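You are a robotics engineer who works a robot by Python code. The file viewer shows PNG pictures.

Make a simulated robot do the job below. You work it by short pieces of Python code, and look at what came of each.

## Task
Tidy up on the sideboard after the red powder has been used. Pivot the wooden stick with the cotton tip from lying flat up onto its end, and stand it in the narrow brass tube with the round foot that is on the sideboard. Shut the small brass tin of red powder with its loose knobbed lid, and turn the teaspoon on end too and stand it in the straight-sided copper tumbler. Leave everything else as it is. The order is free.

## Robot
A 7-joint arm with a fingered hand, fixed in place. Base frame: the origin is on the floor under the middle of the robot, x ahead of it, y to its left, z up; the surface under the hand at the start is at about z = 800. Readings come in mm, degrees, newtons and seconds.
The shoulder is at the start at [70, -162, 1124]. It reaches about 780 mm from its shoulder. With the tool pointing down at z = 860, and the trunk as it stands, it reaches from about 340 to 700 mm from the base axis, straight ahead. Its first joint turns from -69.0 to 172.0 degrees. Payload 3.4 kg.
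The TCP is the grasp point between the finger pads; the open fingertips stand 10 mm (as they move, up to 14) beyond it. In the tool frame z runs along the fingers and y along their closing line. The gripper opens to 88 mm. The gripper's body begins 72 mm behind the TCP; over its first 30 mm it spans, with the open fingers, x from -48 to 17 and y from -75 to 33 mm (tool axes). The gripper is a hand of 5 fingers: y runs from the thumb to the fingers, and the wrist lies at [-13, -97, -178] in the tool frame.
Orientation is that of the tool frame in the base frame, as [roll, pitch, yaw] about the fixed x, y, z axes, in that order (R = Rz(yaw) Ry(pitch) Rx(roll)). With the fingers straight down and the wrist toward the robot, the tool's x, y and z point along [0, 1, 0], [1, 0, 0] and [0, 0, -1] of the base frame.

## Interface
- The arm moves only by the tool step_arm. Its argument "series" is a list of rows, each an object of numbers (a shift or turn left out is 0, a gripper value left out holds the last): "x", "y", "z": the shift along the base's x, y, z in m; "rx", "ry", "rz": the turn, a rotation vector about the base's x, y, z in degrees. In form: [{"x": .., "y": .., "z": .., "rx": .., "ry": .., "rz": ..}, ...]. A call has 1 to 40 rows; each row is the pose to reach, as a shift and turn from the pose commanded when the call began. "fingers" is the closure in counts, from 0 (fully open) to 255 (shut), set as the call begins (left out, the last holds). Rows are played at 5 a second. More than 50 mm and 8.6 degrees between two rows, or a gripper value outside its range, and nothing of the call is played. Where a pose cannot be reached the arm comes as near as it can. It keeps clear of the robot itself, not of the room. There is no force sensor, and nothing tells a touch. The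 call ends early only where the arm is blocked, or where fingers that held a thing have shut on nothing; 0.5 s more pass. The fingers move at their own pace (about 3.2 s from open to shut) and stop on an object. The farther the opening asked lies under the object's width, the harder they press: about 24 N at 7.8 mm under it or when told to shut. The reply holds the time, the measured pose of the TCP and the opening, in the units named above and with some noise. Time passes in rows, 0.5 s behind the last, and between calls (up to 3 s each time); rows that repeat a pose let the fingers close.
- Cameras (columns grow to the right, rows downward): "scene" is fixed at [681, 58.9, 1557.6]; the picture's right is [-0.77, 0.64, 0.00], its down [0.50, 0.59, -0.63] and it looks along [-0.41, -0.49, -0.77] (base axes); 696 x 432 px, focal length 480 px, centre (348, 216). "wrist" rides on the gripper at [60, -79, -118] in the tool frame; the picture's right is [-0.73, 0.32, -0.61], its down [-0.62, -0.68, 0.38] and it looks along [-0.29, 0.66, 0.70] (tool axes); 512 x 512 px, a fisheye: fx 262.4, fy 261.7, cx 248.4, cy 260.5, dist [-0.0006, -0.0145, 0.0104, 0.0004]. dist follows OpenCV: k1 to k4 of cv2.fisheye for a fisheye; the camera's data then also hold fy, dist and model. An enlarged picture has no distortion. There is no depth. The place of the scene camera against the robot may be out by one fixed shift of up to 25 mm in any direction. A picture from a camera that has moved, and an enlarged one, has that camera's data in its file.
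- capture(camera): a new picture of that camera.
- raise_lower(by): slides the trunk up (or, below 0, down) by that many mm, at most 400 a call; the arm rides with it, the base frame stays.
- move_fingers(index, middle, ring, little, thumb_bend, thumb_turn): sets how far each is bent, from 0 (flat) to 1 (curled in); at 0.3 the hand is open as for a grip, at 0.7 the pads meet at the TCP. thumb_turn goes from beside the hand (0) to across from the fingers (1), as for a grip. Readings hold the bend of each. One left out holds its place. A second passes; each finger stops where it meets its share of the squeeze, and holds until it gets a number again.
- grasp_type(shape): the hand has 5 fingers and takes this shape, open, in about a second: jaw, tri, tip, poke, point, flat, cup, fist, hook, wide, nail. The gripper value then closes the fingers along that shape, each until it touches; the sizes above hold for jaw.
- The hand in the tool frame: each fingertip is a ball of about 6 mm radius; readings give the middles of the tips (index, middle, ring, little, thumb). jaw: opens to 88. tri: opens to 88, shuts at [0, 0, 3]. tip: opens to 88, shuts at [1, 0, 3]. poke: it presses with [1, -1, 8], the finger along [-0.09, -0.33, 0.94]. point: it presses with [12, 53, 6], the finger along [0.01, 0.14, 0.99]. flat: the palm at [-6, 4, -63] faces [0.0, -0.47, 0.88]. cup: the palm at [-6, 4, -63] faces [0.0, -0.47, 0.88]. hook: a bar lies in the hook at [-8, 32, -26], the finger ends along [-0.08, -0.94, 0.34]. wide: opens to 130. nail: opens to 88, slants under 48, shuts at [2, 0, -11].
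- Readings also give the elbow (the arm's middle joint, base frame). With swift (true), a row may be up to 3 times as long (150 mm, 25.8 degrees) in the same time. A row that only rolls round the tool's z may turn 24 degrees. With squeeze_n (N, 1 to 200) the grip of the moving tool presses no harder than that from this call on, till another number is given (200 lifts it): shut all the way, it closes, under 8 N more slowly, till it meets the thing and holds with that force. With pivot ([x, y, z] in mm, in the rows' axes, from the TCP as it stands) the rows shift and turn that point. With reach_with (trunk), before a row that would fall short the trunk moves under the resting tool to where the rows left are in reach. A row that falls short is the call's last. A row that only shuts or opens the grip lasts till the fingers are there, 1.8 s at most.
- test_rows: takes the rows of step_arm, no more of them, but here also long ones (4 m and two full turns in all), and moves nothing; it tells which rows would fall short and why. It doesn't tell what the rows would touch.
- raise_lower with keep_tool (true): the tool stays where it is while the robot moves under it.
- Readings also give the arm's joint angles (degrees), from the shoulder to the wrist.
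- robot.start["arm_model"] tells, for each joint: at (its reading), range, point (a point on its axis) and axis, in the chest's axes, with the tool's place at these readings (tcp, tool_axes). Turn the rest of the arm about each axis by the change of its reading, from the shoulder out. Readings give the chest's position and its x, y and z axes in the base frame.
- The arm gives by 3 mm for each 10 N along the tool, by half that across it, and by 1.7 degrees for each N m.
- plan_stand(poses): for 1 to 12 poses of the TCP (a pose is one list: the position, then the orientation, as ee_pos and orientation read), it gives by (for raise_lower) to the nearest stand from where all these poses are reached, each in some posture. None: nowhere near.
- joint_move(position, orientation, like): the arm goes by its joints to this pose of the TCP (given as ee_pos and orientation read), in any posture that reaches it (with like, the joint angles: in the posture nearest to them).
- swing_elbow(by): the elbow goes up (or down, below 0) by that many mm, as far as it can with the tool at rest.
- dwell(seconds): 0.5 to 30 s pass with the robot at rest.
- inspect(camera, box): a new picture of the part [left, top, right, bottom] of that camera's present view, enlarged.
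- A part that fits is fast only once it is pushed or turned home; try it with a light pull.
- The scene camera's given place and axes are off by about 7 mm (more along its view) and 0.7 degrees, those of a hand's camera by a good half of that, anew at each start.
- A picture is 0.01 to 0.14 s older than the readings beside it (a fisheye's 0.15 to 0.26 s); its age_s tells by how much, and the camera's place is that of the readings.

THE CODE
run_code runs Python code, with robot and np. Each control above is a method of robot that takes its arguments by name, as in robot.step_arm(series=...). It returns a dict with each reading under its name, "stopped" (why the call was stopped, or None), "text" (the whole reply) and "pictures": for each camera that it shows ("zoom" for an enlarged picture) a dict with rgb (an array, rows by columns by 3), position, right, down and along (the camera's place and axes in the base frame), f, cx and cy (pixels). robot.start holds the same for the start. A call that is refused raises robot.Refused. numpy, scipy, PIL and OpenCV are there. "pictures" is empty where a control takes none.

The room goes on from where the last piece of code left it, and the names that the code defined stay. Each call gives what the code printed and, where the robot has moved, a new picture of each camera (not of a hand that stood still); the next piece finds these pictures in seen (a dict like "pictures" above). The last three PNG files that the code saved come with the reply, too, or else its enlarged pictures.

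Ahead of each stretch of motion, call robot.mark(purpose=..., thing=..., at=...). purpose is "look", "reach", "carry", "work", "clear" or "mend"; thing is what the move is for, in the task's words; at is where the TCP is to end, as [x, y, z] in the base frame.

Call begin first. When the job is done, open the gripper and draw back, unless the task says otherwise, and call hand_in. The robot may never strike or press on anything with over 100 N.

Request:
begin()

```text
The code runs in /workdir/runs/start0.
t: 0.0
ee_pos: [535.8, -118.7, 1049.2]
orientation: [179.9, -0.1, 89.9]
opening: 87.8
shape: jaw
bend: [0.3, 0.3, 0.3, 0.3, 0.3, 0.97]
fingertips: [[5.1, 49.1, 2.3], [-9.6, 49.4, 3.1], [-22.8, 49.9, -0.3], [-36.1, 48.7, -16.2], [0.0, -49.1, 1.1]]
joint angles: [108.8, 43.1, -94.1, 107.9, -108.1, 78.7, -112.8]
elbow: [301.1, -353.0, 1201.1]
trunk travel left (down, up): [-610.0, 330.0]
chest position: [1.3, -1.5, 1123.4]
chest axes: [[1.0, 0.0002, -0.0009], [-0.0002, 1.0, 0.0016], [0.0009, -0.0016, 1.0]]
at 0 s; pictures: scene, wrist
```

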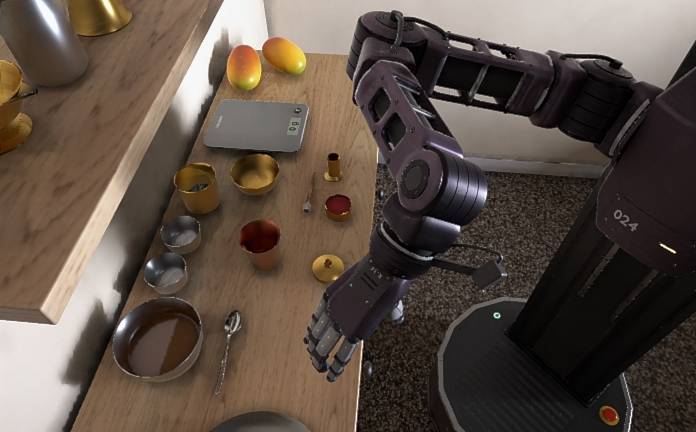

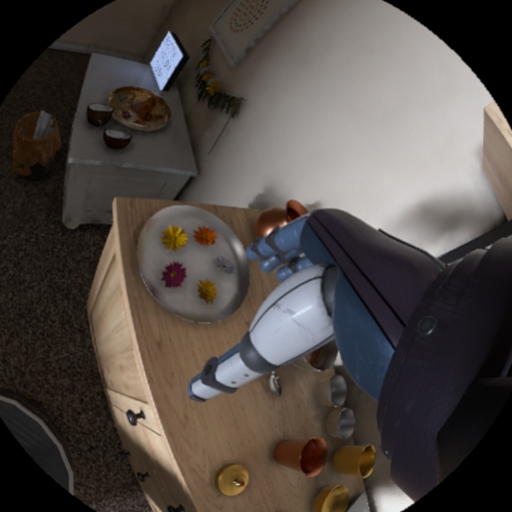

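```python
import pprint
s=robot.start
for k,v in s.items():
    if k!='pictures': print(k, v)
for c,p in s['pictures'].items():
    print(c,{k:v for k,v in p.items() if k!='rgb'})
r1=robot.inspect(camera='scene',box=[280,140,380,230])
r2=robot.inspect(camera='scene',box=[225,205,355,295])
r3=robot.inspect(camera='scene',box=[170,300,290,400])
for r in (r1,r2,r3):
    print(r['pictures'].keys())
    p=r['pictures']['zoom']; print(p['rgb'].shape,{k:v for k,v in p.items() if k!='rgb'})
```

```text
stopped None
text t: 0.0
ee_pos: [535.8, -118.7, 1049.2]
orientation: [179.9, -0.1, 89.9]
opening: 87.8
shape: jaw
bend: [0.3, 0.3, 0.3, 0.3, 0.3, 0.97]
fingertips: [[5.1, 49.1, 2.3], [-9.6, 49.4, 3.1], [-22.8, 49.9, -0.3], [-36.1, 48.7, -16.2], [0.0, -49.1, 1.1]]
joint angles: [108.8, 43.1, -94.1, 107.9, -108.1, 78.7, -112.8]
elbow: [301.1, -353.0, 1201.1]
trunk travel left (down, up): [-610.0, 330.0]
chest position: [1.3, -1.5, 1123.4]
chest axes: [[1.0, 0.0002, -0.0009], [-0.0002, 1.0, 0.0016], [0.0009, -0.0016, 1.0]]
t 0.0
ee_pos [535.8, -118.7, 1049.2]
orientation [179.9, -0.1, 89.9]
opening 87.8
shape jaw
bend [0.3, 0.3, 0.3, 0.3, 0.3, 0.97]
fingertips [[5.1, 49.1, 2.3], [-9.6, 49.4, 3.1], [-22.8, 49.9, -0.3], [-36.1, 48.7, -16.2], [0.0, -49.1, 1.1]]
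joint angles [108.8, 43.1, -94.1, 107.9, -108.1, 78.7, -112.8]
elbow [301.1, -353.0, 1201.1]
trunk travel left (down, up) [-610.0, 330.0]
chest position [1.3, -1.5, 1123.4]
chest axes [[1.0, 0.0002, -0.0009], [-0.0002, 1.0, 0.0016], [0.0009, -0.0016, 1.0]]
arm_model {'at': [108.77, 43.09, -94.05, 107.9, -108.09, 78.72, -112.84], 'range': [[-66.0, 170.0], [-23.0, 147.0], [-147.0, 147.0], [2.0, 144.0], [-164.0, 164.0], [-81.0, 81.0], [-172.0, 172.0]], 'point': [[69.0, -93.3, 0.2], [69.0, -159.8, 0.3], [133.1, -223.1, 22.3], [301.6, -350.0, 77.8], [361.6, -286.7, 91.5], [436.7, -126.3, 104.2], [469.8, -126.5, 60.3]], 'axis': [[0.0, -1.0, 0.0016], [0.3225, -0.0015, -0.9466], [0.6912, -0.6828, 0.2367], [-0.276, 0.0532, 0.9597], [0.4231, 0.9033, 0.0716], [-0.7347, 0.3882, -0.5563], [0.6028, -0.0026, -0.7979]], 'slides': [False, False, False, False, False, False, False], 'tcp': [533.8, -114.2, -73.5], 'tool_axes': [[0.0016, 1.0, -0.0021], [1.0, -0.0016, 0.0013], [0.0013, -0.0021, -1.0]]}
scene {'position': array([ 681. ,   58.9, 1557.6]), 'right': array([-0.7656,  0.6433,  0.    ]), 'down': array([ 0.4973,  0.5918, -0.6344]), 'along': array([-0.4081, -0.4857, -0.773 ]), 'f': 479.9, 'cx': 348.0, 'cy': 216.0, 'age_s': 0.09}
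wrist {'position': array([ 457.1,  -58.8, 1166.3]), 'right': array([ 0.3218, -0.7269,  0.6067]), 'down': array([-0.6817, -0.6225, -0.3844]), 'along': array([ 0.6572, -0.2899, -0.6958]), 'f': 262.4, 'cx': 248.4, 'cy': 260.5, 'fy': 261.7, 'dist': array([-0.0006, -0.0145,  0.0104,  0.0004]), 'model': 'fisheye', 'age_s': 0.204}
dict_keys(['zoom'])
(432, 696, 3) {'position': array([ 681. ,   58.9, 1557.6]), 'right': array([-0.7656,  0.6433,  0.    ]), 'down': array([ 0.4973,  0.5918, -0.6344]), 'along': array([-0.4081, -0.4857, -0.773 ]), 'f': 2303.4, 'cx': 434.4, 'cy': 364.8, 'age_s': 0.09}
dict_keys(['zoom'])
(432, 696, 3) {'position': array([ 681. ,   58.9, 1557.6]), 'right': array([-0.7656,  0.6433,  0.    ]), 'down': array([ 0.4973,  0.5918, -0.6344]), 'along': array([-0.4081, -0.4857, -0.773 ]), 'f': 2303.4, 'cx': 626.4, 'cy': 52.8, 'age_s': 0.09}
dict_keys(['zoom'])
(432, 696, 3) {'position': array([ 681. ,   58.9, 1557.6]), 'right': array([-0.7656,  0.6433,  0.    ]), 'down': array([ 0.4973,  0.5918, -0.6344]), 'along': array([-0.4081, -0.4857, -0.773 ]), 'f': 2073.0, 'cx': 857.8, 'cy': -362.9, 'age_s': 0.09}
at 0 s; pictures: 002_zoom.png, 003_zoom.png, 004_zoom.png
```

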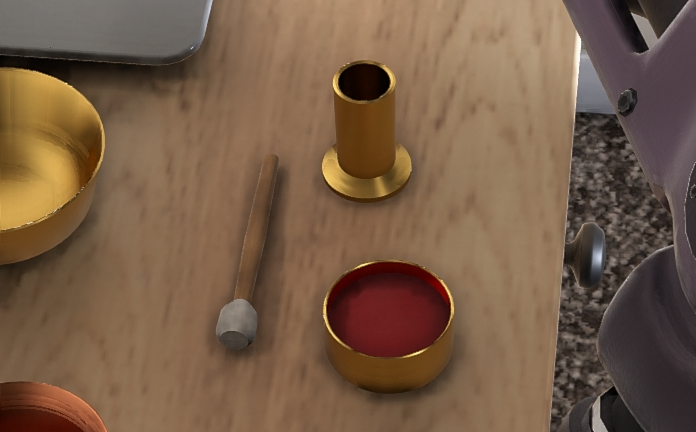

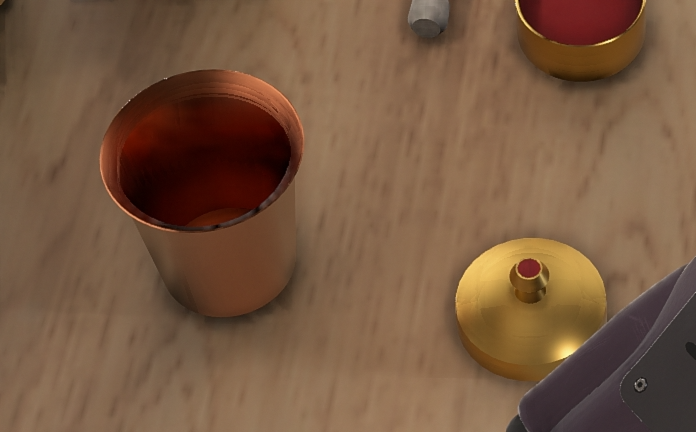

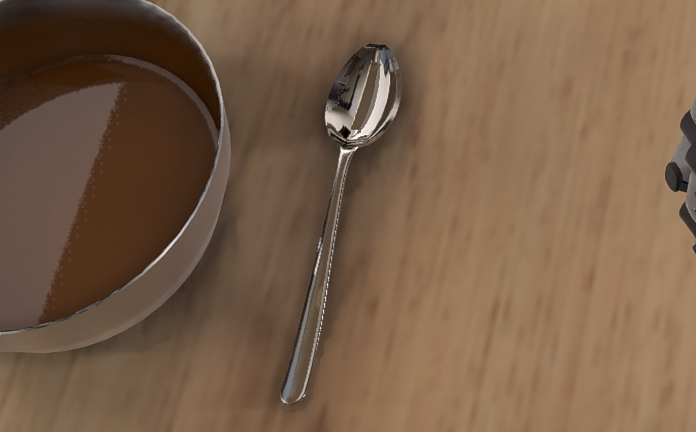

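```python
import cv2
from PIL import Image
from scipy.spatial.transform import Rotation as Rot
np.set_printoptions(precision=2,suppress=True,linewidth=150)
def ray(p,u,v):
    if p.get('model')=='fisheye':
        K=np.array([[p['f'],0,p['cx']],[0,p['fy'],p['cy']],[0,0,1.]])
        x,y=cv2.fisheye.undistortPoints(np.array([[[u,v]]],float),K,np.array(p['dist'],float))[0,0]
    else:
        x=(u-p['cx'])/p['f'];y=(v-p['cy'])/p.get('fy',p['f'])
    d=x*np.array(p['right'])+y*np.array(p['down'])+np.array(p['along'])
    return np.array(p['position'],float),d/np.linalg.norm(d)
def onz(p,u,v,z):
    o,d=ray(p,u,v);return o+d*(z-o[2])/d[2]
def proj(p,X):
    X=np.atleast_2d(np.array(X,float))-p['position']
    c=np.stack([X@p['right'],X@p['down'],X@p['along']],1)
    if p.get('model')=='fisheye':
        r=np.hypot(c[:,0],c[:,1]);th=np.arctan2(r,c[:,2]);k=p['dist']
        td=th*(1+k[0]*th**2+k[1]*th**4+k[2]*th**6+k[3]*th**8)
        return np.stack([p['cx']+p['f']*td*c[:,0]/r,p['cy']+p['fy']*td*c[:,1]/r],1)
    return np.stack([p['cx']+p['f']*c[:,0]/c[:,2],p['cy']+p.get('fy',p['f'])*c[:,1]/c[:,2]],1)
def tri(*obs):
    A=np.zeros((3,3));b=np.zeros(3);R=[]
    for p,u,v in obs:
        o,d=ray(p,u,v);M=np.eye(3)-np.outer(d,d);A+=M;b+=M@o;R.append((o,M))
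    X=np.linalg.solve(A,b)
    return X,[float(np.linalg.norm(M@(X-o))) for o,M in R]
S0=s['pictures']['scene'];W0=s['pictures']['wrist']
Z1,Z2,Z3=[r['pictures']['zoom'] for r in (r1,r2,r3)]
for n,p,u,v,z in [('tube foot',Z1,367,171,803),('stick end',Z1,271,157,804),('stick cot',Z1,233,340,807),('tin base',Z1,390,345,800),('lid',Z2,531,310,808),('tumbler base',Z2,224,255,800),('spoon tip',Z3,375,45,808),('spoon end',Z3,291,403,803)]:
    print(n,onz(p,u,v,z))
w1=robot.inspect(camera='wrist',box=[200,420,340,512])['pictures']['zoom']
w2=robot.inspect(camera='wrist',box=[235,340,325,420])['pictures']['zoom']
w3=robot.inspect(camera='wrist',box=[170,200,390,420])['pictures']['zoom']
for p in (w1,w2,w3):print(p['rgb'].shape,{k:v for k,v in p.items() if k!='rgb'})
```

```text
tube foot [ 232.68 -522.36  803.  ]
stick end [ 261.28 -556.73  804.  ]
stick cot [ 341.53 -478.28  807.  ]
tin base [ 288.54 -437.77  800.  ]
lid [ 395.97 -337.53  808.  ]
tumbler base [ 470.09 -440.38  800.  ]
spoon tip [ 570.84 -374.48  808.  ]
spoon end [ 669.74 -272.89  803.  ]
(512, 512, 3) {'position': array([ 457.1,  -58.8, 1166.3]), 'right': array([ 0.32, -0.73,  0.61]), 'down': array([-0.68, -0.62, -0.38]), 'along': array([ 0.66, -0.29, -0.7 ]), 'f': 601.4, 'cx': 171.3, 'cy': -422.1, 'age_s': 0.204}
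(512, 512, 3) {'position': array([ 457.1,  -58.8, 1166.3]), 'right': array([ 0.32, -0.73,  0.61]), 'down': array([-0.68, -0.62, -0.38]), 'along': array([ 0.66, -0.29, -0.7 ]), 'f': 1244.1, 'cx': 76.1, 'cy': -390.5, 'age_s': 0.204}
(512, 512, 3) {'position': array([ 457.1,  -58.8, 1166.3]), 'right': array([ 0.32, -0.73,  0.61]), 'down': array([-0.68, -0.62, -0.38]), 'along': array([ 0.66, -0.29, -0.7 ]), 'f': 482.2, 'cx': 171.4, 'cy': 126.8, 'age_s': 0.204}
at 0 s; pictures: 005_zoom.png, 006_zoom.png, 007_zoom.png
```

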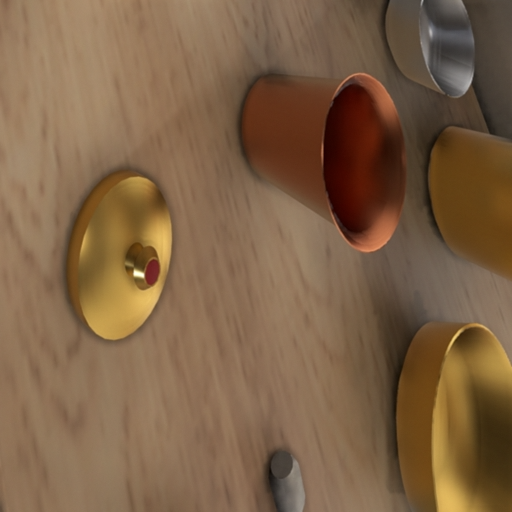

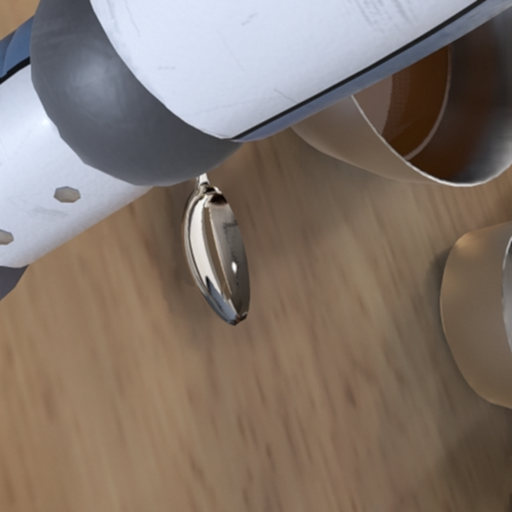

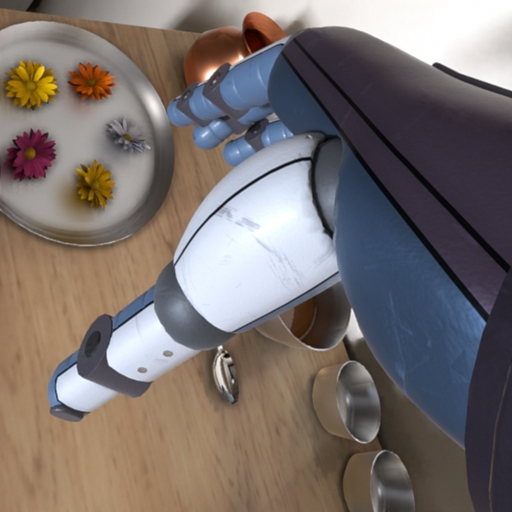

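```python
print('knob',tri((Z2,529,267),(w1,152,271)))
print('spoon tip',tri((Z3,375,45),(w2,236,322)))
print('spoon neck',tri((Z3,347,149),(w2,204,184)))
print('cotton end',tri((Z1,233,340),(w1,282,464)))
print('tumbler rim',tri((Z2,201,150),(w1,363,160)))
for n,p,u,v,z in [('knob',w1,152,271,830),('sp',w2,236,322,808),('cot',w1,282,464,807)]:print(n,onz(p,u,v,z))
Rt=Rot.from_euler('xyz',s['orientation'],degrees=True).as_matrix()
tips=np.array(s['fingertips'])@Rt.T+s['ee_pos']
print(tips);print(proj(S0,tips));print(proj(W0,tips))
z4=robot.inspect(camera='scene',box=[290,290,420,390])['pictures']['zoom']
def mark_img(p,pts,name,col=(0,255,0),r=3):
    im=np.ascontiguousarray(p['rgb']).copy()
    for u,v in proj(p,pts):
        if abs(u)<5000 and abs(v)<5000: cv2.circle(im,(int(round(u)),int(round(v))),r,col,1)
    Image.fromarray(im).save(name)
mark_img(z4,tips,'a.png',r=6);mark_img(w3,tips,'b.png',r=6)
# top view
xs=np.arange(100,900,1.0);ys=np.arange(-850,150,1.0)
def topview(p,z=800,xr=(100,900),yr=(-850,150),res=1.0):
    xs=np.arange(xr[1],xr[0],-res);ys=np.arange(yr[1],yr[0],-res)
    X,Y=np.meshgrid(xs,ys,indexing='ij')
    uv=proj(p,np.stack([X.ravel(),Y.ravel(),np.full(X.size,z)],1)).reshape(*X.shape,2).astype(np.float32)
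    return cv2.remap(np.ascontiguousarray(p['rgb']),uv[...,0],uv[...,1],cv2.INTER_CUBIC)
Image.fromarray(topview(S0)).save('c.png')
```

```text
knob (array([ 418.55, -307.67,  881.25]), [6.4874521650957915, 6.487452165095639])
spoon tip (array([ 577.09, -353.63,  837.38]), [3.7363302227360027, 3.73633022273591])
spoon neck (array([ 607.39, -322.84,  840.99]), [2.088703664342143, 2.0887036643423222])
cotton end (array([ 367.6 , -445.19,  843.13]), [9.673889857528279, 9.673889857528167])
tumbler rim (array([ 483.77, -413.63,  896.85]), [6.928123628976456, 6.928123628976429])
knob [ 416.81 -344.5   830.  ]
sp [ 588.86 -375.14  808.  ]
cot [ 367.16 -477.56  807.  ]
[[ 584.91 -113.68 1046.99]
 [ 585.19 -128.38 1046.17]
 [ 585.66 -141.59 1049.55]
 [ 584.41 -154.91 1065.42]
 [ 486.7  -118.61 1048.01]]
[[313.28 377.29]
 [304.96 367.6 ]
 [297.22 357.74]
 [289.73 342.15]
 [377.65 320.32]]
[[260.78 250.35]
 [274.72 263.52]
 [290.48 272.49]
 [318.26 277.1 ]
 [210.62 386.06]]
at 0 s; pictures: a.png, b.png, c.png
```

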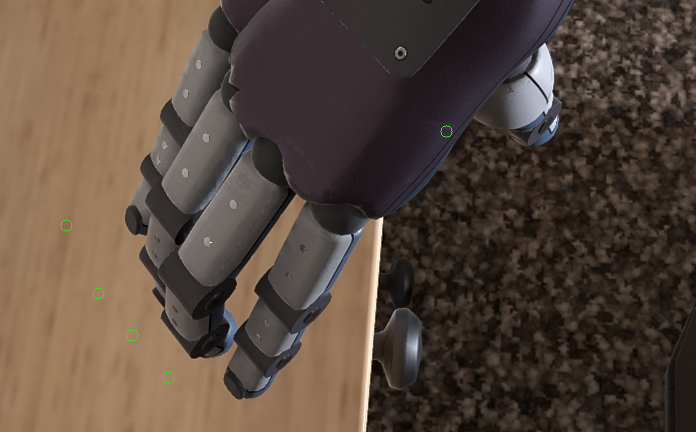

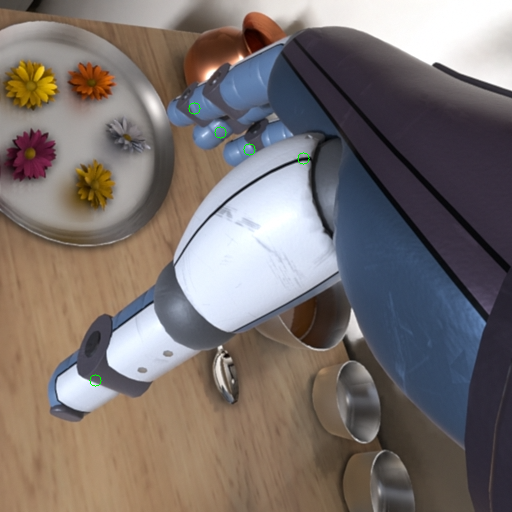

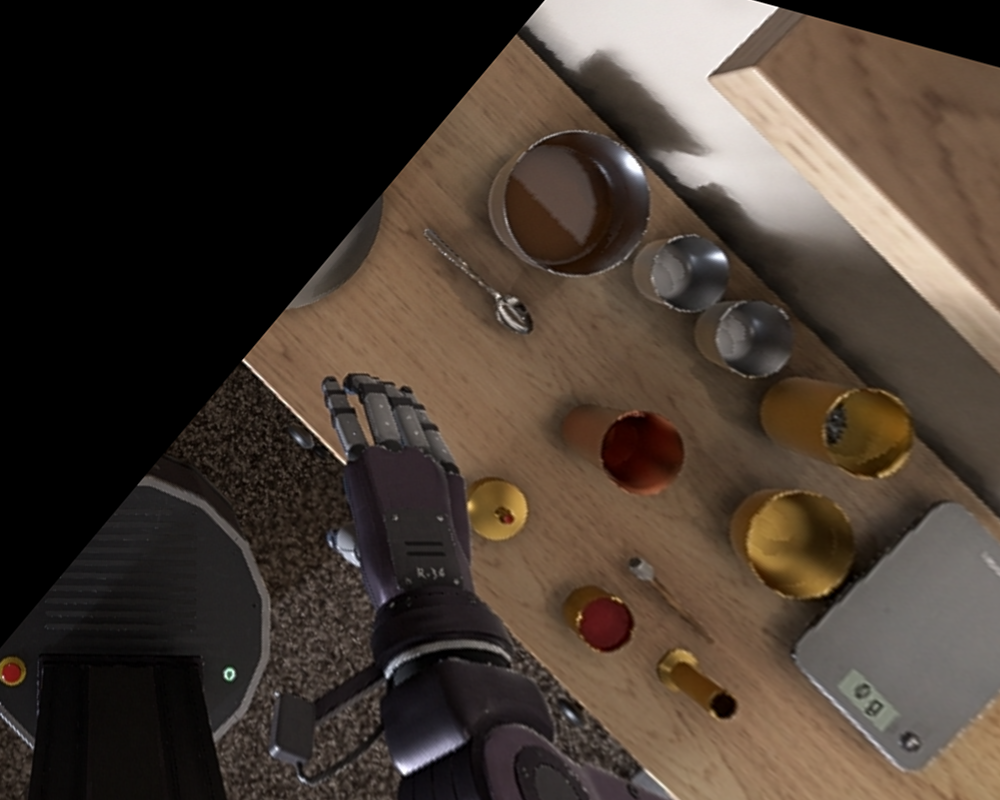

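```python
def scene_mosaic(x0=60,y0=36,x1=408,y1=432,w=116,h=72):
    L=[]
    for y in list(range(y0,y1-h,h))+[y1-h]:
        for x in range(x0,x1,w):
            L.append(robot.inspect(camera='scene',box=[x,y,x+w,y+h])['pictures']['zoom'])
    return L
def wrist_mosaic(x0=0,y0=0,x1=512,y1=512,w=128):
    L=[]
    for y in range(y0,y1,w):
        for x in range(x0,x1,w):
            try: L.append(robot.inspect(camera='wrist',box=[x,y,min(512,x+w),min(512,y+w)])['pictures']['zoom'])
            except robot.Refused as e: print(x,y,e)
    return L
SM0=scene_mosaic()
WM0=wrist_mosaic(100,192,420,512,80)
r=robot.capture(camera='wrist');print(r['text'])
def topm(L,z=800,xr=(150,900),yr=(-700,50),res=0.75):
    xs=np.arange(xr[1],xr[0],-res);ys=np.arange(yr[1],yr[0],-res)
    X,Y=np.meshgrid(xs,ys,indexing='ij');P=np.stack([X.ravel(),Y.ravel(),np.full(X.size,z)],1)
    out=np.zeros((*X.shape,3),np.uint8);best=np.zeros(X.shape)
    for p in L:
        uv=proj(p,P).reshape(*X.shape,2).astype(np.float32);h,w=p['rgb'].shape[:2]
        dep=((P-p['position'])@p['along']).reshape(X.shape)
        m=np.minimum(np.minimum(uv[...,0],w-uv[...,0]),np.minimum(uv[...,1],h-uv[...,1]))+0.5
        m[dep<=0]=-1
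        im=cv2.remap(np.ascontiguousarray(p['rgb']),uv[...,0]-.5,uv[...,1]-.5,cv2.INTER_LINEAR,borderMode=cv2.BORDER_REPLICATE)
        k=m>best;out[k]=im[k];best[k]=m[k]
    return out
Image.fromarray(topm(SM0)).save('a.png');Image.fromarray(topm(WM0)).save('b.png')
print(SM0[0]['f'],[round(p['f']) for p in WM0])
```

```text
taken
2879.2 [1324, 1602, 1556, 1198, 1275, 1553, 1519, 1146, 981, 1194, 1141, 902, 525, 700, 655, 299]
at 0 s; pictures: a.png, b.png
```

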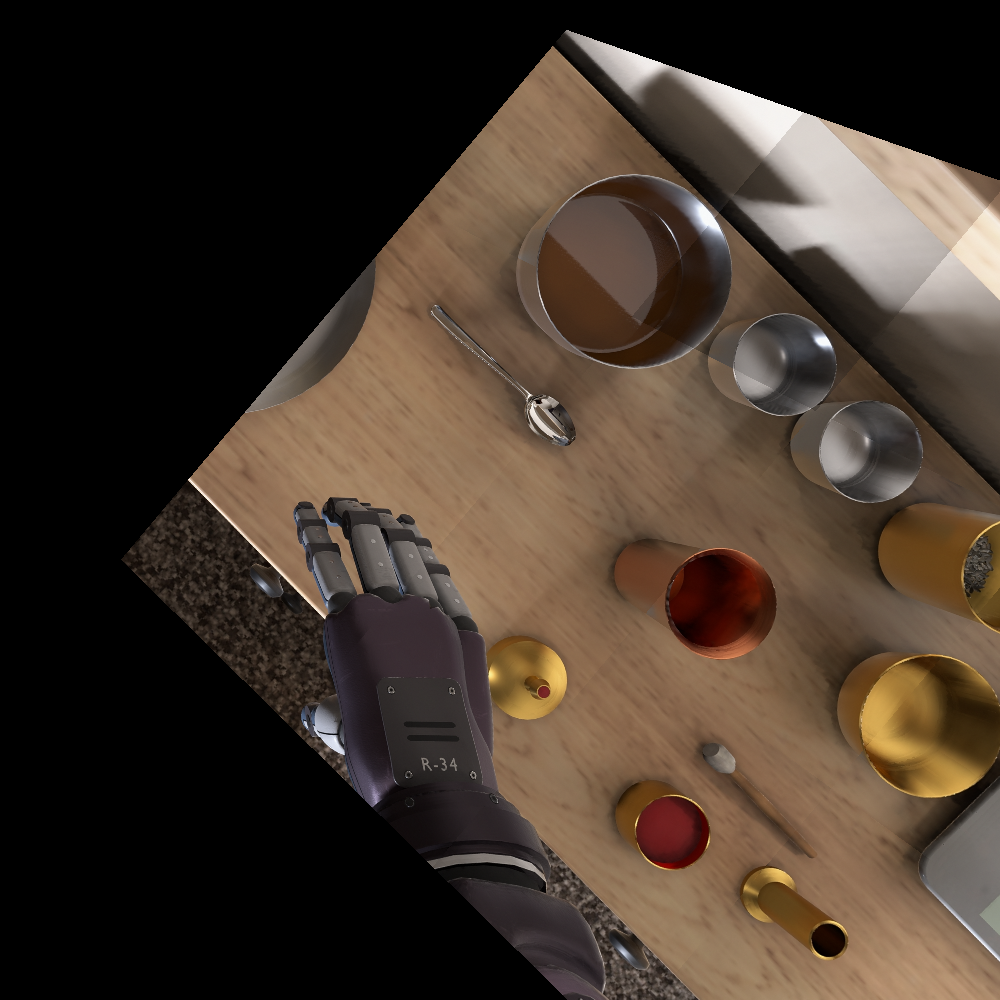

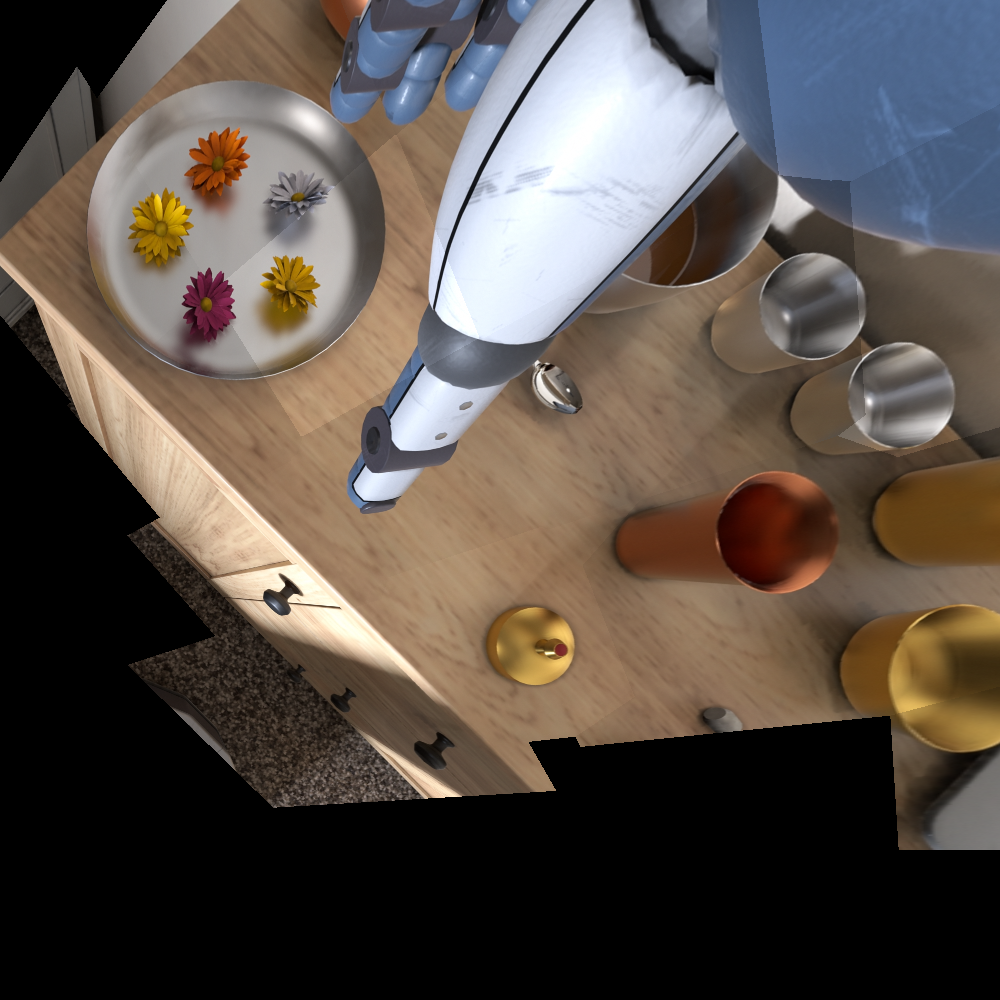

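```python
from scipy.optimize import least_squares
from scipy import ndimage as ndi
def camR(p):
    M=np.stack([p['right'],p['down'],p['along']],1).astype(float);U,_,Vt=np.linalg.svd(M);return U@Vt
CAL={'scene':np.array([15,-13,0,0,0,0.]),'wrist':np.zeros(6),'zt':800.,'pv':{}}
VIEWS={'S':('scene',SM0),'W0':('wrist',WM0)}
def pose_c(p,kind,c=None,pv=None):
    c=CAL[kind] if c is None else c
    R=camR(p);o=np.array(p['position'],float)
    o=o+(c[:3] if kind=='scene' else R@c[:3])
    R=R@Rot.from_rotvec(np.radians(c[3:6])).as_matrix()
    if pv is not None:
        o=o+pv[:3];R=Rot.from_rotvec(np.radians(pv[3:])).as_matrix()@R
    return o,R
def kind_of(p): return 'scene' if np.linalg.norm(np.array(p['position'])-S0['position'])<1 else 'wrist'
def cor(p,name=None):
    o,R=pose_c(p,kind_of(p),pv=CAL['pv'].get(name));q=dict(p);q.update(position=o,right=R[:,0],down=R[:,1],along=R[:,2]);return q
def corv(name): return [cor(p,name) for p in VIEWS[name][1]]
def hp(im,s1=1.2,s2=7):
    g=np.log(im.astype(np.float32).mean(2)+10);return cv2.GaussianBlur(g,(0,0),s1)-cv2.GaussianBlur(g,(0,0),s2)
def match(a,b,xr=(150,900),yr=(-700,50),res=0.75,T=22,Sr=30,step=24,thr=0.6):
    z=CAL['zt'];A=topm(corv(a),z,xr,yr,res);B=topm(corv(b),z,xr,yr,res)
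    ga,gb=hp(A),hp(B);out=[]
    pa,pb=corv(a)[0],corv(b)[0]
    gbc=np.clip(gb,-.12,.12)
    for i in range(T+Sr,A.shape[0]-T-Sr,step):
        for j in range(T+Sr,A.shape[1]-T-Sr,step):
            t=ga[i-T:i+T+1,j-T:j+T+1]
            if np.abs(t).max()>0.16 or t.std()<0.004: continue
            m=A[i-T:i+T+1,j-T:j+T+1].reshape(-1,3).mean(0)
            if not(m[0]>m[1]>m[2] and 0.45<m[2]/m[0]<0.85):continue
            w=gbc[i-T-Sr:i+T+Sr+1,j-T-Sr:j+T+Sr+1]
            if w.std()<0.002: continue
            c=cv2.matchTemplate(w,t,cv2.TM_CCOEFF_NORMED);k=np.unravel_index(c.argmax(),c.shape)
            if c.max()<thr or min(k)==0 or max(k)==2*Sr: continue
            n=c[k[0]-1:k[0]+2,k[1]-1:k[1]+2].astype(float)
            g=np.array([n[2,1]-n[0,1],n[1,2]-n[1,0]])/2;hxy=(n[2,2]+n[0,0]-n[0,2]-n[2,0])/4
            H=np.array([[n[2,1]+n[0,1]-2*n[1,1],hxy],[hxy,n[1,2]+n[1,0]-2*n[1,1]]])
            try:d=-np.linalg.solve(H,g)
            except: continue
            if np.abs(d).max()>1.5: continue
            di,dj=np.array(k)-Sr+d
            Pa=np.array([xr[1]-i*res,yr[1]-j*res,z]);Pb=Pa-[di*res,dj*res,0]
            ra=camR(pa).T@(Pa-pa['position']);rb=camR(pb).T@(Pb-pb['position'])
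            out.append((ra/np.linalg.norm(ra),rb/np.linalg.norm(rb),Pa,Pb-Pa,c.max()))
    return out
M={}
M[('S','W0')]=match('S','W0')
print(len(M[('S','W0')]))
for m in M[('S','W0')][::5]:print(m[2],m[3],round(float(m[4]),2))
f1=robot.inspect(camera='wrist',box=[240,230,310,300])['pictures']['zoom']
f2=robot.inspect(camera='wrist',box=[170,345,240,415])['pictures']['zoom']
mark_img(f1,tips,'a.png',r=6);mark_img(f2,tips,'b.png',r=6);print(f1['f'],f2['f'])
```

```text
106
[ 663. -259.  800.] [ 3.93 12.1   0.  ] 0.61
[ 609. -439.  800.] [ 3.21 12.32  0.  ] 0.97
[ 591. -421.  800.] [ 3.14 11.59  0.  ] 0.95
[ 591. -511.  800.] [ 4.01 14.06  0.  ] 0.9
[ 573. -421.  800.] [ 3.96 11.93  0.  ] 0.97
[ 573. -511.  800.] [ 4.57 14.26  0.  ] 0.96
[ 555. -367.  800.] [ 3.88 10.4   0.  ] 0.97
[ 555. -457.  800.] [ 4.81 13.    0.  ] 0.97
[ 537. -331.  800.] [3.96 9.23 0.  ] 0.93
[ 537. -421.  800.] [ 4.96 12.08  0.  ] 0.96
[ 519. -331.  800.] [4.52 9.17 0.  ] 0.94
[ 501. -331.  800.] [4.81 9.11 0.  ] 0.92
[ 483. -331.  800.] [5.46 9.22 0.  ] 0.92
[ 465. -349.  800.] [6.02 9.8  0.  ] 0.98
[ 447. -403.  800.] [ 6.96 11.17  0.  ] 0.82
[ 429. -421.  800.] [ 7.67 12.02  0.  ] 0.87
[ 411. -547.  800.] [ 9.55 15.81  0.  ] 0.96
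[ 393. -475.  800.] [ 9.37 13.36  0.  ] 0.95
[ 393. -565.  800.] [ 9.51 15.96  0.  ] 0.93
[ 375. -457.  800.] [ 9.54 12.88  0.  ] 0.97
[ 375. -547.  800.] [10.61 15.55  0.  ] 0.94
[ 303. -403.  800.] [-18.07  -7.92   0.  ] 1.0
1868.5 1412.9
at 0 s; pictures: a.png, b.png
```

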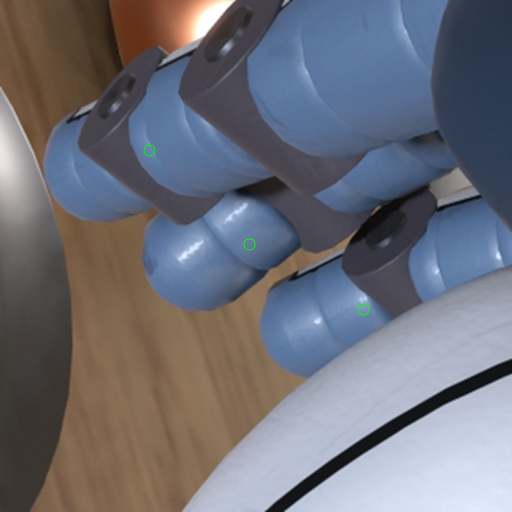

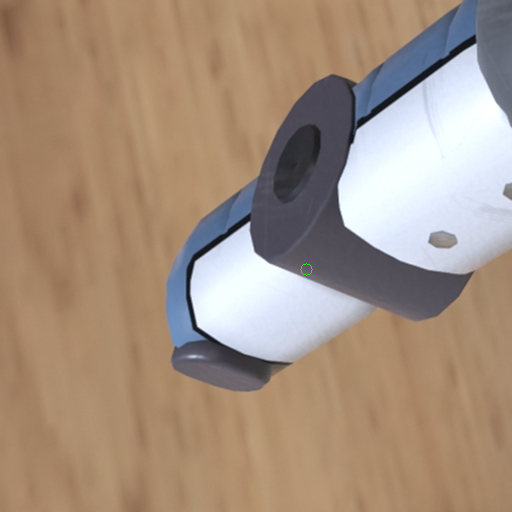

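```python
def cray(p,u,v):
    d=np.array([(u-p['cx'])/p['f'],(v-p['cy'])/p['f'],1]);return d/np.linalg.norm(d)
KNOWN=[('W0',cray(f1,100,165),tips[0],.5),('W0',cray(f1,197,256),tips[1],.5),('W0',cray(f1,316,322),tips[2],.5),('W0',cray(f2,240,297),tips[4],.8),
       ('S',cray(z4,244,377),tips[0],1.5),('S',cray(z4,212,331),tips[1],1.5),('S',cray(z4,532,122),tips[4],1.5)]
FREE={'knob':[('S',cray(Z2,529,267)),('W0',cray(w1,152,271))],'cot':[('S',cray(Z1,233,340)),('W0',cray(w1,282,464))]}
ZT_PRIOR=(800,6)
def fit():
    wn=[n for n in VIEWS if VIEWS[n][0]=='wrist']
    MM={k:(np.array([m[0] for m in v]),np.array([m[1] for m in v])) for k,v in M.items() if len(v)}
    def poses(x,usepv=True):
        P={}
        for n,(kind,L) in VIEWS.items():
            if kind=='scene':P[n]=pose_c(L[0],kind,x[:6])
            else:
                i=13+6*wn.index(n);P[n]=pose_c(L[0],kind,x[6:12],x[i:i+6] if usepv else None)
        return P
    def res(x,show=False):
        P=poses(x);P0=poses(x,False);zt=x[12];r=[]
        for (a,b),(ra,rb) in MM.items():
            def hit(n,rr):
                o,R=P[n];d=rr@R.T;return o+d*((zt-o[2])/d[:,2])[:,None]
            e=(hit(a,ra)-hit(b,rb))[:,:2]
            if show:print(a,b,len(e),'med',np.median(np.linalg.norm(e,axis=1)))
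            e=e/0.4;n2=(e**2).sum(1,keepdims=True)+1e-9
            r.append((e*np.sqrt(np.log1p(n2)/n2)).ravel())
        for n,c,X,sg in KNOWN:
            o,R=P0[n];d=R@c;e=(X-o)-d*((X-o)@d);r.append(e/sg)
            if show:print('known',n,e)
        for k,obs in FREE.items():
            A=np.zeros((3,3));b=np.zeros(3);Ls=[]
            for n,c in obs:
                o,R=P[n];d=R@c;Mx=np.eye(3)-np.outer(d,d);A+=Mx;b+=Mx@o;Ls.append((o,Mx))
            X=np.linalg.solve(A,b);e=np.concatenate([Mx@(X-o) for o,Mx in Ls]);r.append(e/0.5)
            if show:print(k,X,np.linalg.norm(e))
        r+= [x[:3]/14,x[3:6]/0.45,x[6:9]/3,x[9:12]/0.3,[(zt-ZT_PRIOR[0])/ZT_PRIOR[1]],x[13:]/np.tile([.3,.3,.3,.08,.08,.08],len(wn))]
        return np.concatenate(r)
    x0=np.concatenate([CAL['scene'],CAL['wrist'],[CAL['zt']]]+[CAL['pv'].get(n,np.zeros(6)) for n in wn])
    so=least_squares(res,x0,max_nfev=200);x=so.x;res(x,True)
    sd=np.sqrt(np.diag(np.linalg.inv(so.jac.T@so.jac)))
    CAL['scene']=x[:6];CAL['wrist']=x[6:12];CAL['zt']=x[12]
    for i,n in enumerate(wn):CAL['pv'][n]=x[13+6*i:19+6*i]
    print(CAL);print('sd',sd[:13])
fit()
M[('S','W0')]=match('S','W0',Sr=8);fit()
```

```text
S W0 106 med 0.2387066485817554
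known W0 [ 0.06  0.27 -0.06]
known W0 [-0.02 -0.25  0.12]
known W0 [-0.03  0.06 -0.08]
known W0 [ 0.52 -0.09  0.15]
known S [-1.25 -0.05  0.27]
known S [ 0.23 -0.57  0.14]
known S [ 0.08 -0.67  0.18]
knob [ 419.24 -343.14  838.82] 0.5426810552957766
cot [ 369.77 -476.29  814.04] 0.04448696348419225
{'scene': array([  7.91, -19.25, -15.46,  -0.47,  -0.3 ,  -0.18]), 'wrist': array([ 5.13, -1.79,  0.87, -0.15, -0.04,  0.02]), 'zt': np.float64(806.4567851443057), 'pv': {'W0': array([-0.04, -0.04,  0.01, -0.  ,  0.02, -0.01])}}
sd [2.28 2.8  4.33 0.25 0.21 0.2  0.52 0.67 1.2  0.19 0.15 0.18 2.84]
S W0 94 med 0.1531798786992257
known W0 [ 0.06  0.26 -0.05]
known W0 [-0.02 -0.26  0.12]
known W0 [-0.04  0.06 -0.08]
known W0 [ 0.55 -0.1   0.16]
known S [-1.3  -0.    0.27]
known S [ 0.17 -0.5   0.13]
known S [ 0.13 -0.65  0.16]
knob [ 419.19 -343.63  838.3 ] 0.5058284009222737
cot [ 369.68 -476.96  813.55] 0.025991898446171977
{'scene': array([  7.65, -18.98, -14.66,  -0.5 ,  -0.34,  -0.15]), 'wrist': array([ 5.07, -1.78,  0.82, -0.14, -0.03,  0.01]), 'zt': np.float64(805.8740621299977), 'pv': {'W0': array([-0.04, -0.04,  0.01, -0.  ,  0.02, -0.01])}}
sd [2.27 2.81 4.32 0.25 0.21 0.2  0.52 0.67 1.2  0.19 0.15 0.18 2.83]
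at 0 s; pictures: none, as the robot has not moved
```

```python
Zt=robot.inspect(camera='scene',box=[308,145,358,190])['pictures']['zoom']
Zn=robot.inspect(camera='scene',box=[296,183,362,228])['pictures']['zoom']
Zl=robot.inspect(camera='scene',box=[303,246,353,291])['pictures']['zoom']
print(Zt['f'],Zn['f'],Zl['f'])
```

```text
4606.8 4606.8 4606.8
at 0 s; pictures: 046_zoom.png, 047_zoom.png, 048_zoom.png
```

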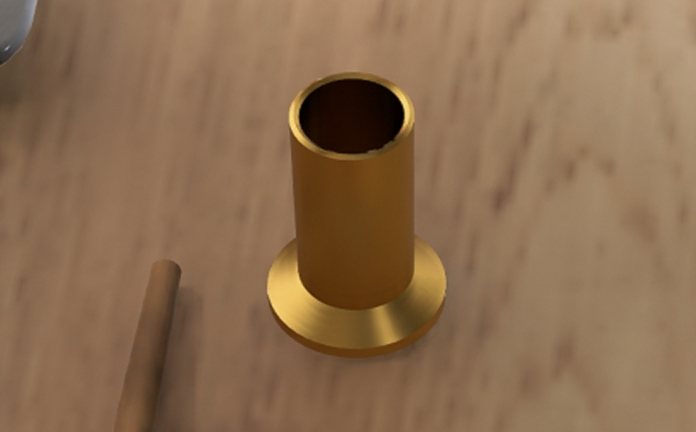

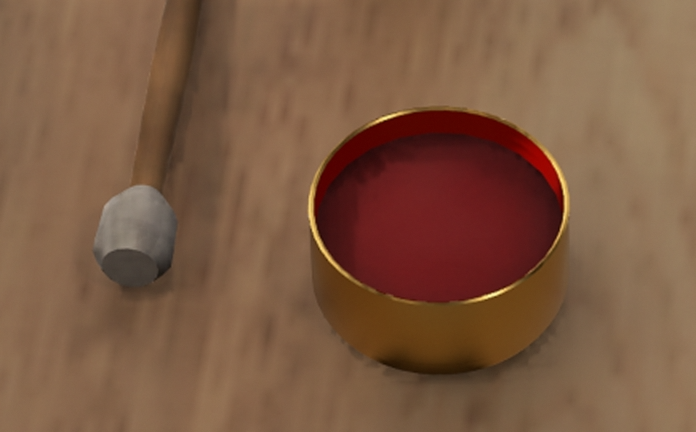

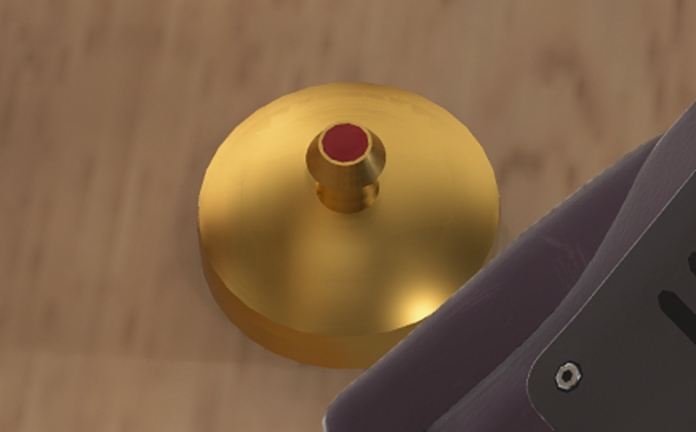

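```python
def circ(p,pts,z,r=None,name=None):
    q=cor(p,name);P=np.array([onz(q,u,v,z)[:2] for u,v in pts])
    if r is None:
        so=least_squares(lambda x:np.linalg.norm(P-x[:2],axis=1)-x[2],[*P.mean(0),20]);return so.x
    c=circ(p,pts,z,None,name)
    so=least_squares(lambda x:np.linalg.norm(P-x[:2],axis=1)-r,c[:2]);return np.r_[so.x,r]
def level(p,pts,cxy,name=None):
    so=least_squares(lambda z:circ(p,pts,z[0],None,name)[:2]-cxy,[CAL['zt']+20],diff_step=1e-4);z=so.x[0]
    return np.r_[circ(p,pts,z,None,name),z-CAL['zt']]
def objs():
    zt=CAL['zt'];O={}
    c=circ(Zt,[(267,286),(447,286),(357,349),(296,238),(415,236),(300,335),(420,331)],zt+3);print('tube foot',c)
    O['tube']=level(Zt,[(289,116),(415,116),(352,71),(352,160)],c[:2]);print('tube top',O['tube'])
    print('tube in',level(Zt,[(299,116),(404,116),(352,79),(352,153)],c[:2]))
    top=[(309,205),(570,205),(440,105),(440,305)]
    rr=circ(Zn,top,zt+27)[2]
    c=circ(Zn,[(440,374),(380,362),(500,362),(340,334),(540,334)],zt,rr-.5);print('tin foot',c)
    O['tin']=level(Zn,top,c[:2]);print('tin top',O['tin'])
    top=[(199,210),(499,210),(349,82),(349,335),(250,304)]
    rr=circ(Zl,top,zt+10)[2]
    c=circ(Zl,[(340,368),(290,358),(250,337),(220,305)],zt,rr);print('lid foot',c)
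    O['lid']=level(Zl,top,c[:2]);print('lid shoulder',O['lid'])
    print('knob wide',level(Zl,[(306,157),(386,157),(346,190)],c[:2]))
    print('knob top',level(Zl,[(319,143),(371,143),(345,122),(345,165)],c[:2]))
    print('knob neck',level(Zl,[(316,187),(379,187),(347,213)],c[:2]))
    c=circ(Z2,[(222,317),(180,302),(270,301),(293,272),(162,281)],zt);print('tumbler foot',c)
    O['tum']=level(Z2,[(100,160),(304,138),(210,69),(195,232),(135,98),(275,200)],c[:2]);print('tumbler top',O['tum'])
    O['st_end']=onz(cor(Zt),166,271,zt+3.5);O['st_neck']=onz(cor(Zn),146,195,zt+7);O['st_cot']=onz(cor(Zn),129,268,zt+8.5)
    O['sp_tip']=onz(cor(Z3),375,45,zt+8);O['sp_neck']=onz(cor(Z3),347,149,zt+8);O['sp_end']=onz(cor(Z3),291,403,zt+3)
    for k in O:print(k,O[k])
    print(np.linalg.norm(O['st_end']-O['st_cot']),np.linalg.norm(O['st_end']-O['st_neck']),np.linalg.norm(O['sp_tip']-O['sp_end']))
    return O
O=objs()
print('spoon tip',tri((cor(Z3),375,45),(cor(w2,'W0'),236,322)))
print('spoon neck',tri((cor(Z3),347,149),(cor(w2,'W0'),204,184)))
print('tumbler rim',tri((cor(Z2),201,150),(cor(w1,'W0'),363,160)))
```

```text
tube foot [ 263.21 -522.28   19.67]
tube top [ 263.   -522.11   13.36   54.39]
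tube in [ 263.09 -522.18   11.13   54.21]
tin foot [ 317.75 -439.03   25.92]
tin top [ 317.69 -438.99   26.57   23.03]
lid foot [ 419.44 -343.48   27.91]
lid shoulder [ 419.28 -343.37   27.85   11.59]
knob wide [ 419.31 -343.39    7.34   28.23]
knob top [ 419.34 -343.41    4.72   32.48]
knob neck [ 419.38 -343.44    5.83   18.17]
tumbler foot [ 492.58 -438.39   26.07]
tumbler top [ 492.26 -438.26   36.31   70.81]
tube [ 263.   -522.11   13.36   54.39]
tin [ 317.69 -438.99   26.57   23.03]
lid [ 419.28 -343.37   27.85   11.59]
tum [ 492.26 -438.26   36.31   70.81]
st_end [ 293.33 -552.01  809.37]
st_neck [ 354.85 -490.63  812.87]
st_cot [ 369.97 -476.    814.37]
sp_tip [ 590.02 -377.12  813.87]
sp_neck [ 621.03 -346.36  813.87]
sp_end [ 685.3  -278.71  808.87]
108.05350096066691 86.97459177961808 137.06014945275865
spoon tip (array([ 590.07, -377.43,  812.61]), [0.4033314500630605, 0.40333145006302035])
spoon neck (array([ 621.44, -343.93,  818.62]), [0.07217283778468646, 0.07217283778459016])
tumbler rim (array([ 492.75, -438.64,  876.23]), [0.2470624817547424, 0.24706248175490514])
at 0 s; pictures: none, as the robot has not moved
```

```python
from scipy.spatial.transform import Slerp
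def RE(r,p,y):return Rot.from_euler('xyz',[r,p,y],degrees=True)
def TR(yaw,tilt=0):
    # tool down at this yaw, then turned about its closing line so that tool x rises by tilt
    return RE(180,-tilt,yaw)
CMD={'p':np.array(s['ee_pos'],float),'R':RE(*s['orientation'])}
def rows_of(poses):
    out=[]
    for p,R in poses:
        d=(np.array(p,float)-CMD['p'])/1000;rv=(R*CMD['R'].inv()).as_rotvec(degrees=True)
        out.append(dict(zip(['x','y','z','rx','ry','rz'],map(float,[*d,*rv]))))
    return out
print(TR(45,90).as_matrix())
print('shelf corner',tri((cor(S0),55,322),(cor(W0),484,108)),tri((cor(S0),42,310),(cor(W0),495,102)))
zt=CAL['zt']
base=[([419,-343,900],TR(50)),([419,-343,832],TR(50)),([318,-439,880],TR(45)),([318,-439,850],TR(45)),([348,-497,880],TR(45)),([348,-497,803],TR(45))]
for yw in (45,20,0,-20,-45):
    seq=base+[([320,-500,960],TR(yw,90)),([263,-522,960],TR(yw,90)),([263,-522,890],TR(yw,90))]
    print(yw,robot.test_rows(series=rows_of(seq))['text'])
base2=[([665,-300,900],TR(46)),([665,-300,803],TR(46))]
for yw in (46,20,0,-20):
    seq=base2+[([600,-360,1000],TR(yw,90)),([492,-438,1010],TR(yw,90)),([492,-438,920],TR(yw,90))]
    print(yw,robot.test_rows(series=rows_of(seq))['text'])
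```

```text
[[ 0.    0.71  0.71]
 [ 0.   -0.71  0.71]
 [ 1.    0.   -0.  ]]
shelf corner (array([ 743.51, -183.99, 1266.07]), [0.5798897092155966, 0.5798897092155461]) (array([ 743.58, -184.58, 1281.95]), [0.23497245267475395, 0.23497245267477082])
45 would fall short: row 9 (row 9: joint 2, 7 at its end (1 is at the shoulder); short by 51.0 mm and 0.0 degrees; another posture of the arm reaches the last pose; with reach_with the robot looks for a place from which the rows are in reach)
fingertips at the last pose, as now bent (base frame): [[298.0, -553.0, 895.0], [299.0, -553.0, 881.0], [297.0, -555.0, 867.0], [285.0, -565.0, 854.0], [227.0, -484.0, 890.0]]
20 every row is in reach
fingertips at the last pose, as now bent (base frame): [[281.0, -565.0, 895.0], [282.0, -566.0, 881.0], [279.0, -567.0, 867.0], [263.0, -570.0, 854.0], [246.0, -473.0, 890.0]]
0 would fall short: row 7, 8, 9 (row 7: joint 2, 5 at its end (1 is at the shoulder); short by 40.0 mm and 26.0 degrees; another posture of the arm reaches the last pose; with reach_with the robot looks for a place from which the rows are in reach)
fingertips at the last pose, as now bent (base frame): [[264.0, -569.0, 895.0], [265.0, -570.0, 881.0], [262.0, -570.0, 867.0], [246.0, -568.0, 854.0], [263.0, -470.0, 890.0]]
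-20 would fall short: row 7, 8, 9 (row 7: joint 2, 5 at its end (1 is at the shoulder); short by 80.0 mm and 55.0 degrees; another posture of the arm reaches the last pose; with reach_with the robot looks for a place from which the rows are in reach)
fingertips at the last pose, as now bent (base frame): [[247.0, -567.0, 895.0], [248.0, -568.0, 881.0], [245.0, -567.0, 867.0], [230.0, -560.0, 854.0], [280.0, -473.0, 890.0]]
-45 would fall short: row 7, 8, 9 (row 7: joint 2, 5 at its end (1 is at the shoulder); short by 117.0 mm and 90.0 degrees; another posture of the arm reaches the last pose; with reach_with the robot looks for a place from which the rows are in reach)
fingertips at the last pose, as now bent (base frame): [[229.0, -556.0, 895.0], [229.0, -557.0, 881.0], [227.0, -555.0, 867.0], [217.0, -543.0, 854.0], [298.0, -485.0, 890.0]]
46 every row is in reach
fingertips at the last pose, as now bent (base frame): [[528.0, -468.0, 925.0], [529.0, -468.0, 911.0], [527.0, -471.0, 897.0], [514.0, -481.0, 884.0], [456.0, -400.0, 920.0]]
20 would fall short: row 3 (row 3: joint 5 at its end (1 is at the shoulder); short by 97.0 mm and 43.0 degrees; another posture of the arm reaches the last pose; with reach_with the robot looks for a place from which the rows are in reach)
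fingertips at the last pose, as now bent (base frame): [[510.0, -481.0, 925.0], [511.0, -482.0, 911.0], [508.0, -483.0, 897.0], [492.0, -486.0, 884.0], [475.0, -389.0, 920.0]]
0 would fall short: row 3, 4, 5 (row 3: joint 3, 5 at its end (1 is at the shoulder); short by 106.0 mm and 51.0 degrees; another posture of the arm reaches the last pose; with reach_with the robot looks for a place from which the rows are in reach)
fingertips at the last pose, as now bent (base frame): [[493.0, -485.0, 925.0], [494.0, -486.0, 911.0], [491.0, -486.0, 897.0], [475.0, -484.0, 884.0], [492.0, -386.0, 920.0]]
-20 would fall short: row 3, 4, 5 (row 3: joint 3, 5, 6 at its end (1 is at the shoulder); short by 69.0 mm and 36.0 degrees; another posture of the arm reaches the last pose; with reach_with the robot looks for a place from which the rows are in reach)
fingertips at the last pose, as now bent (base frame): [[476.0, -483.0, 925.0], [477.0, -484.0, 911.0], [474.0, -483.0, 897.0], [459.0, -476.0, 884.0], [509.0, -389.0, 920.0]]
at 0 s; pictures: scene, wrist
```

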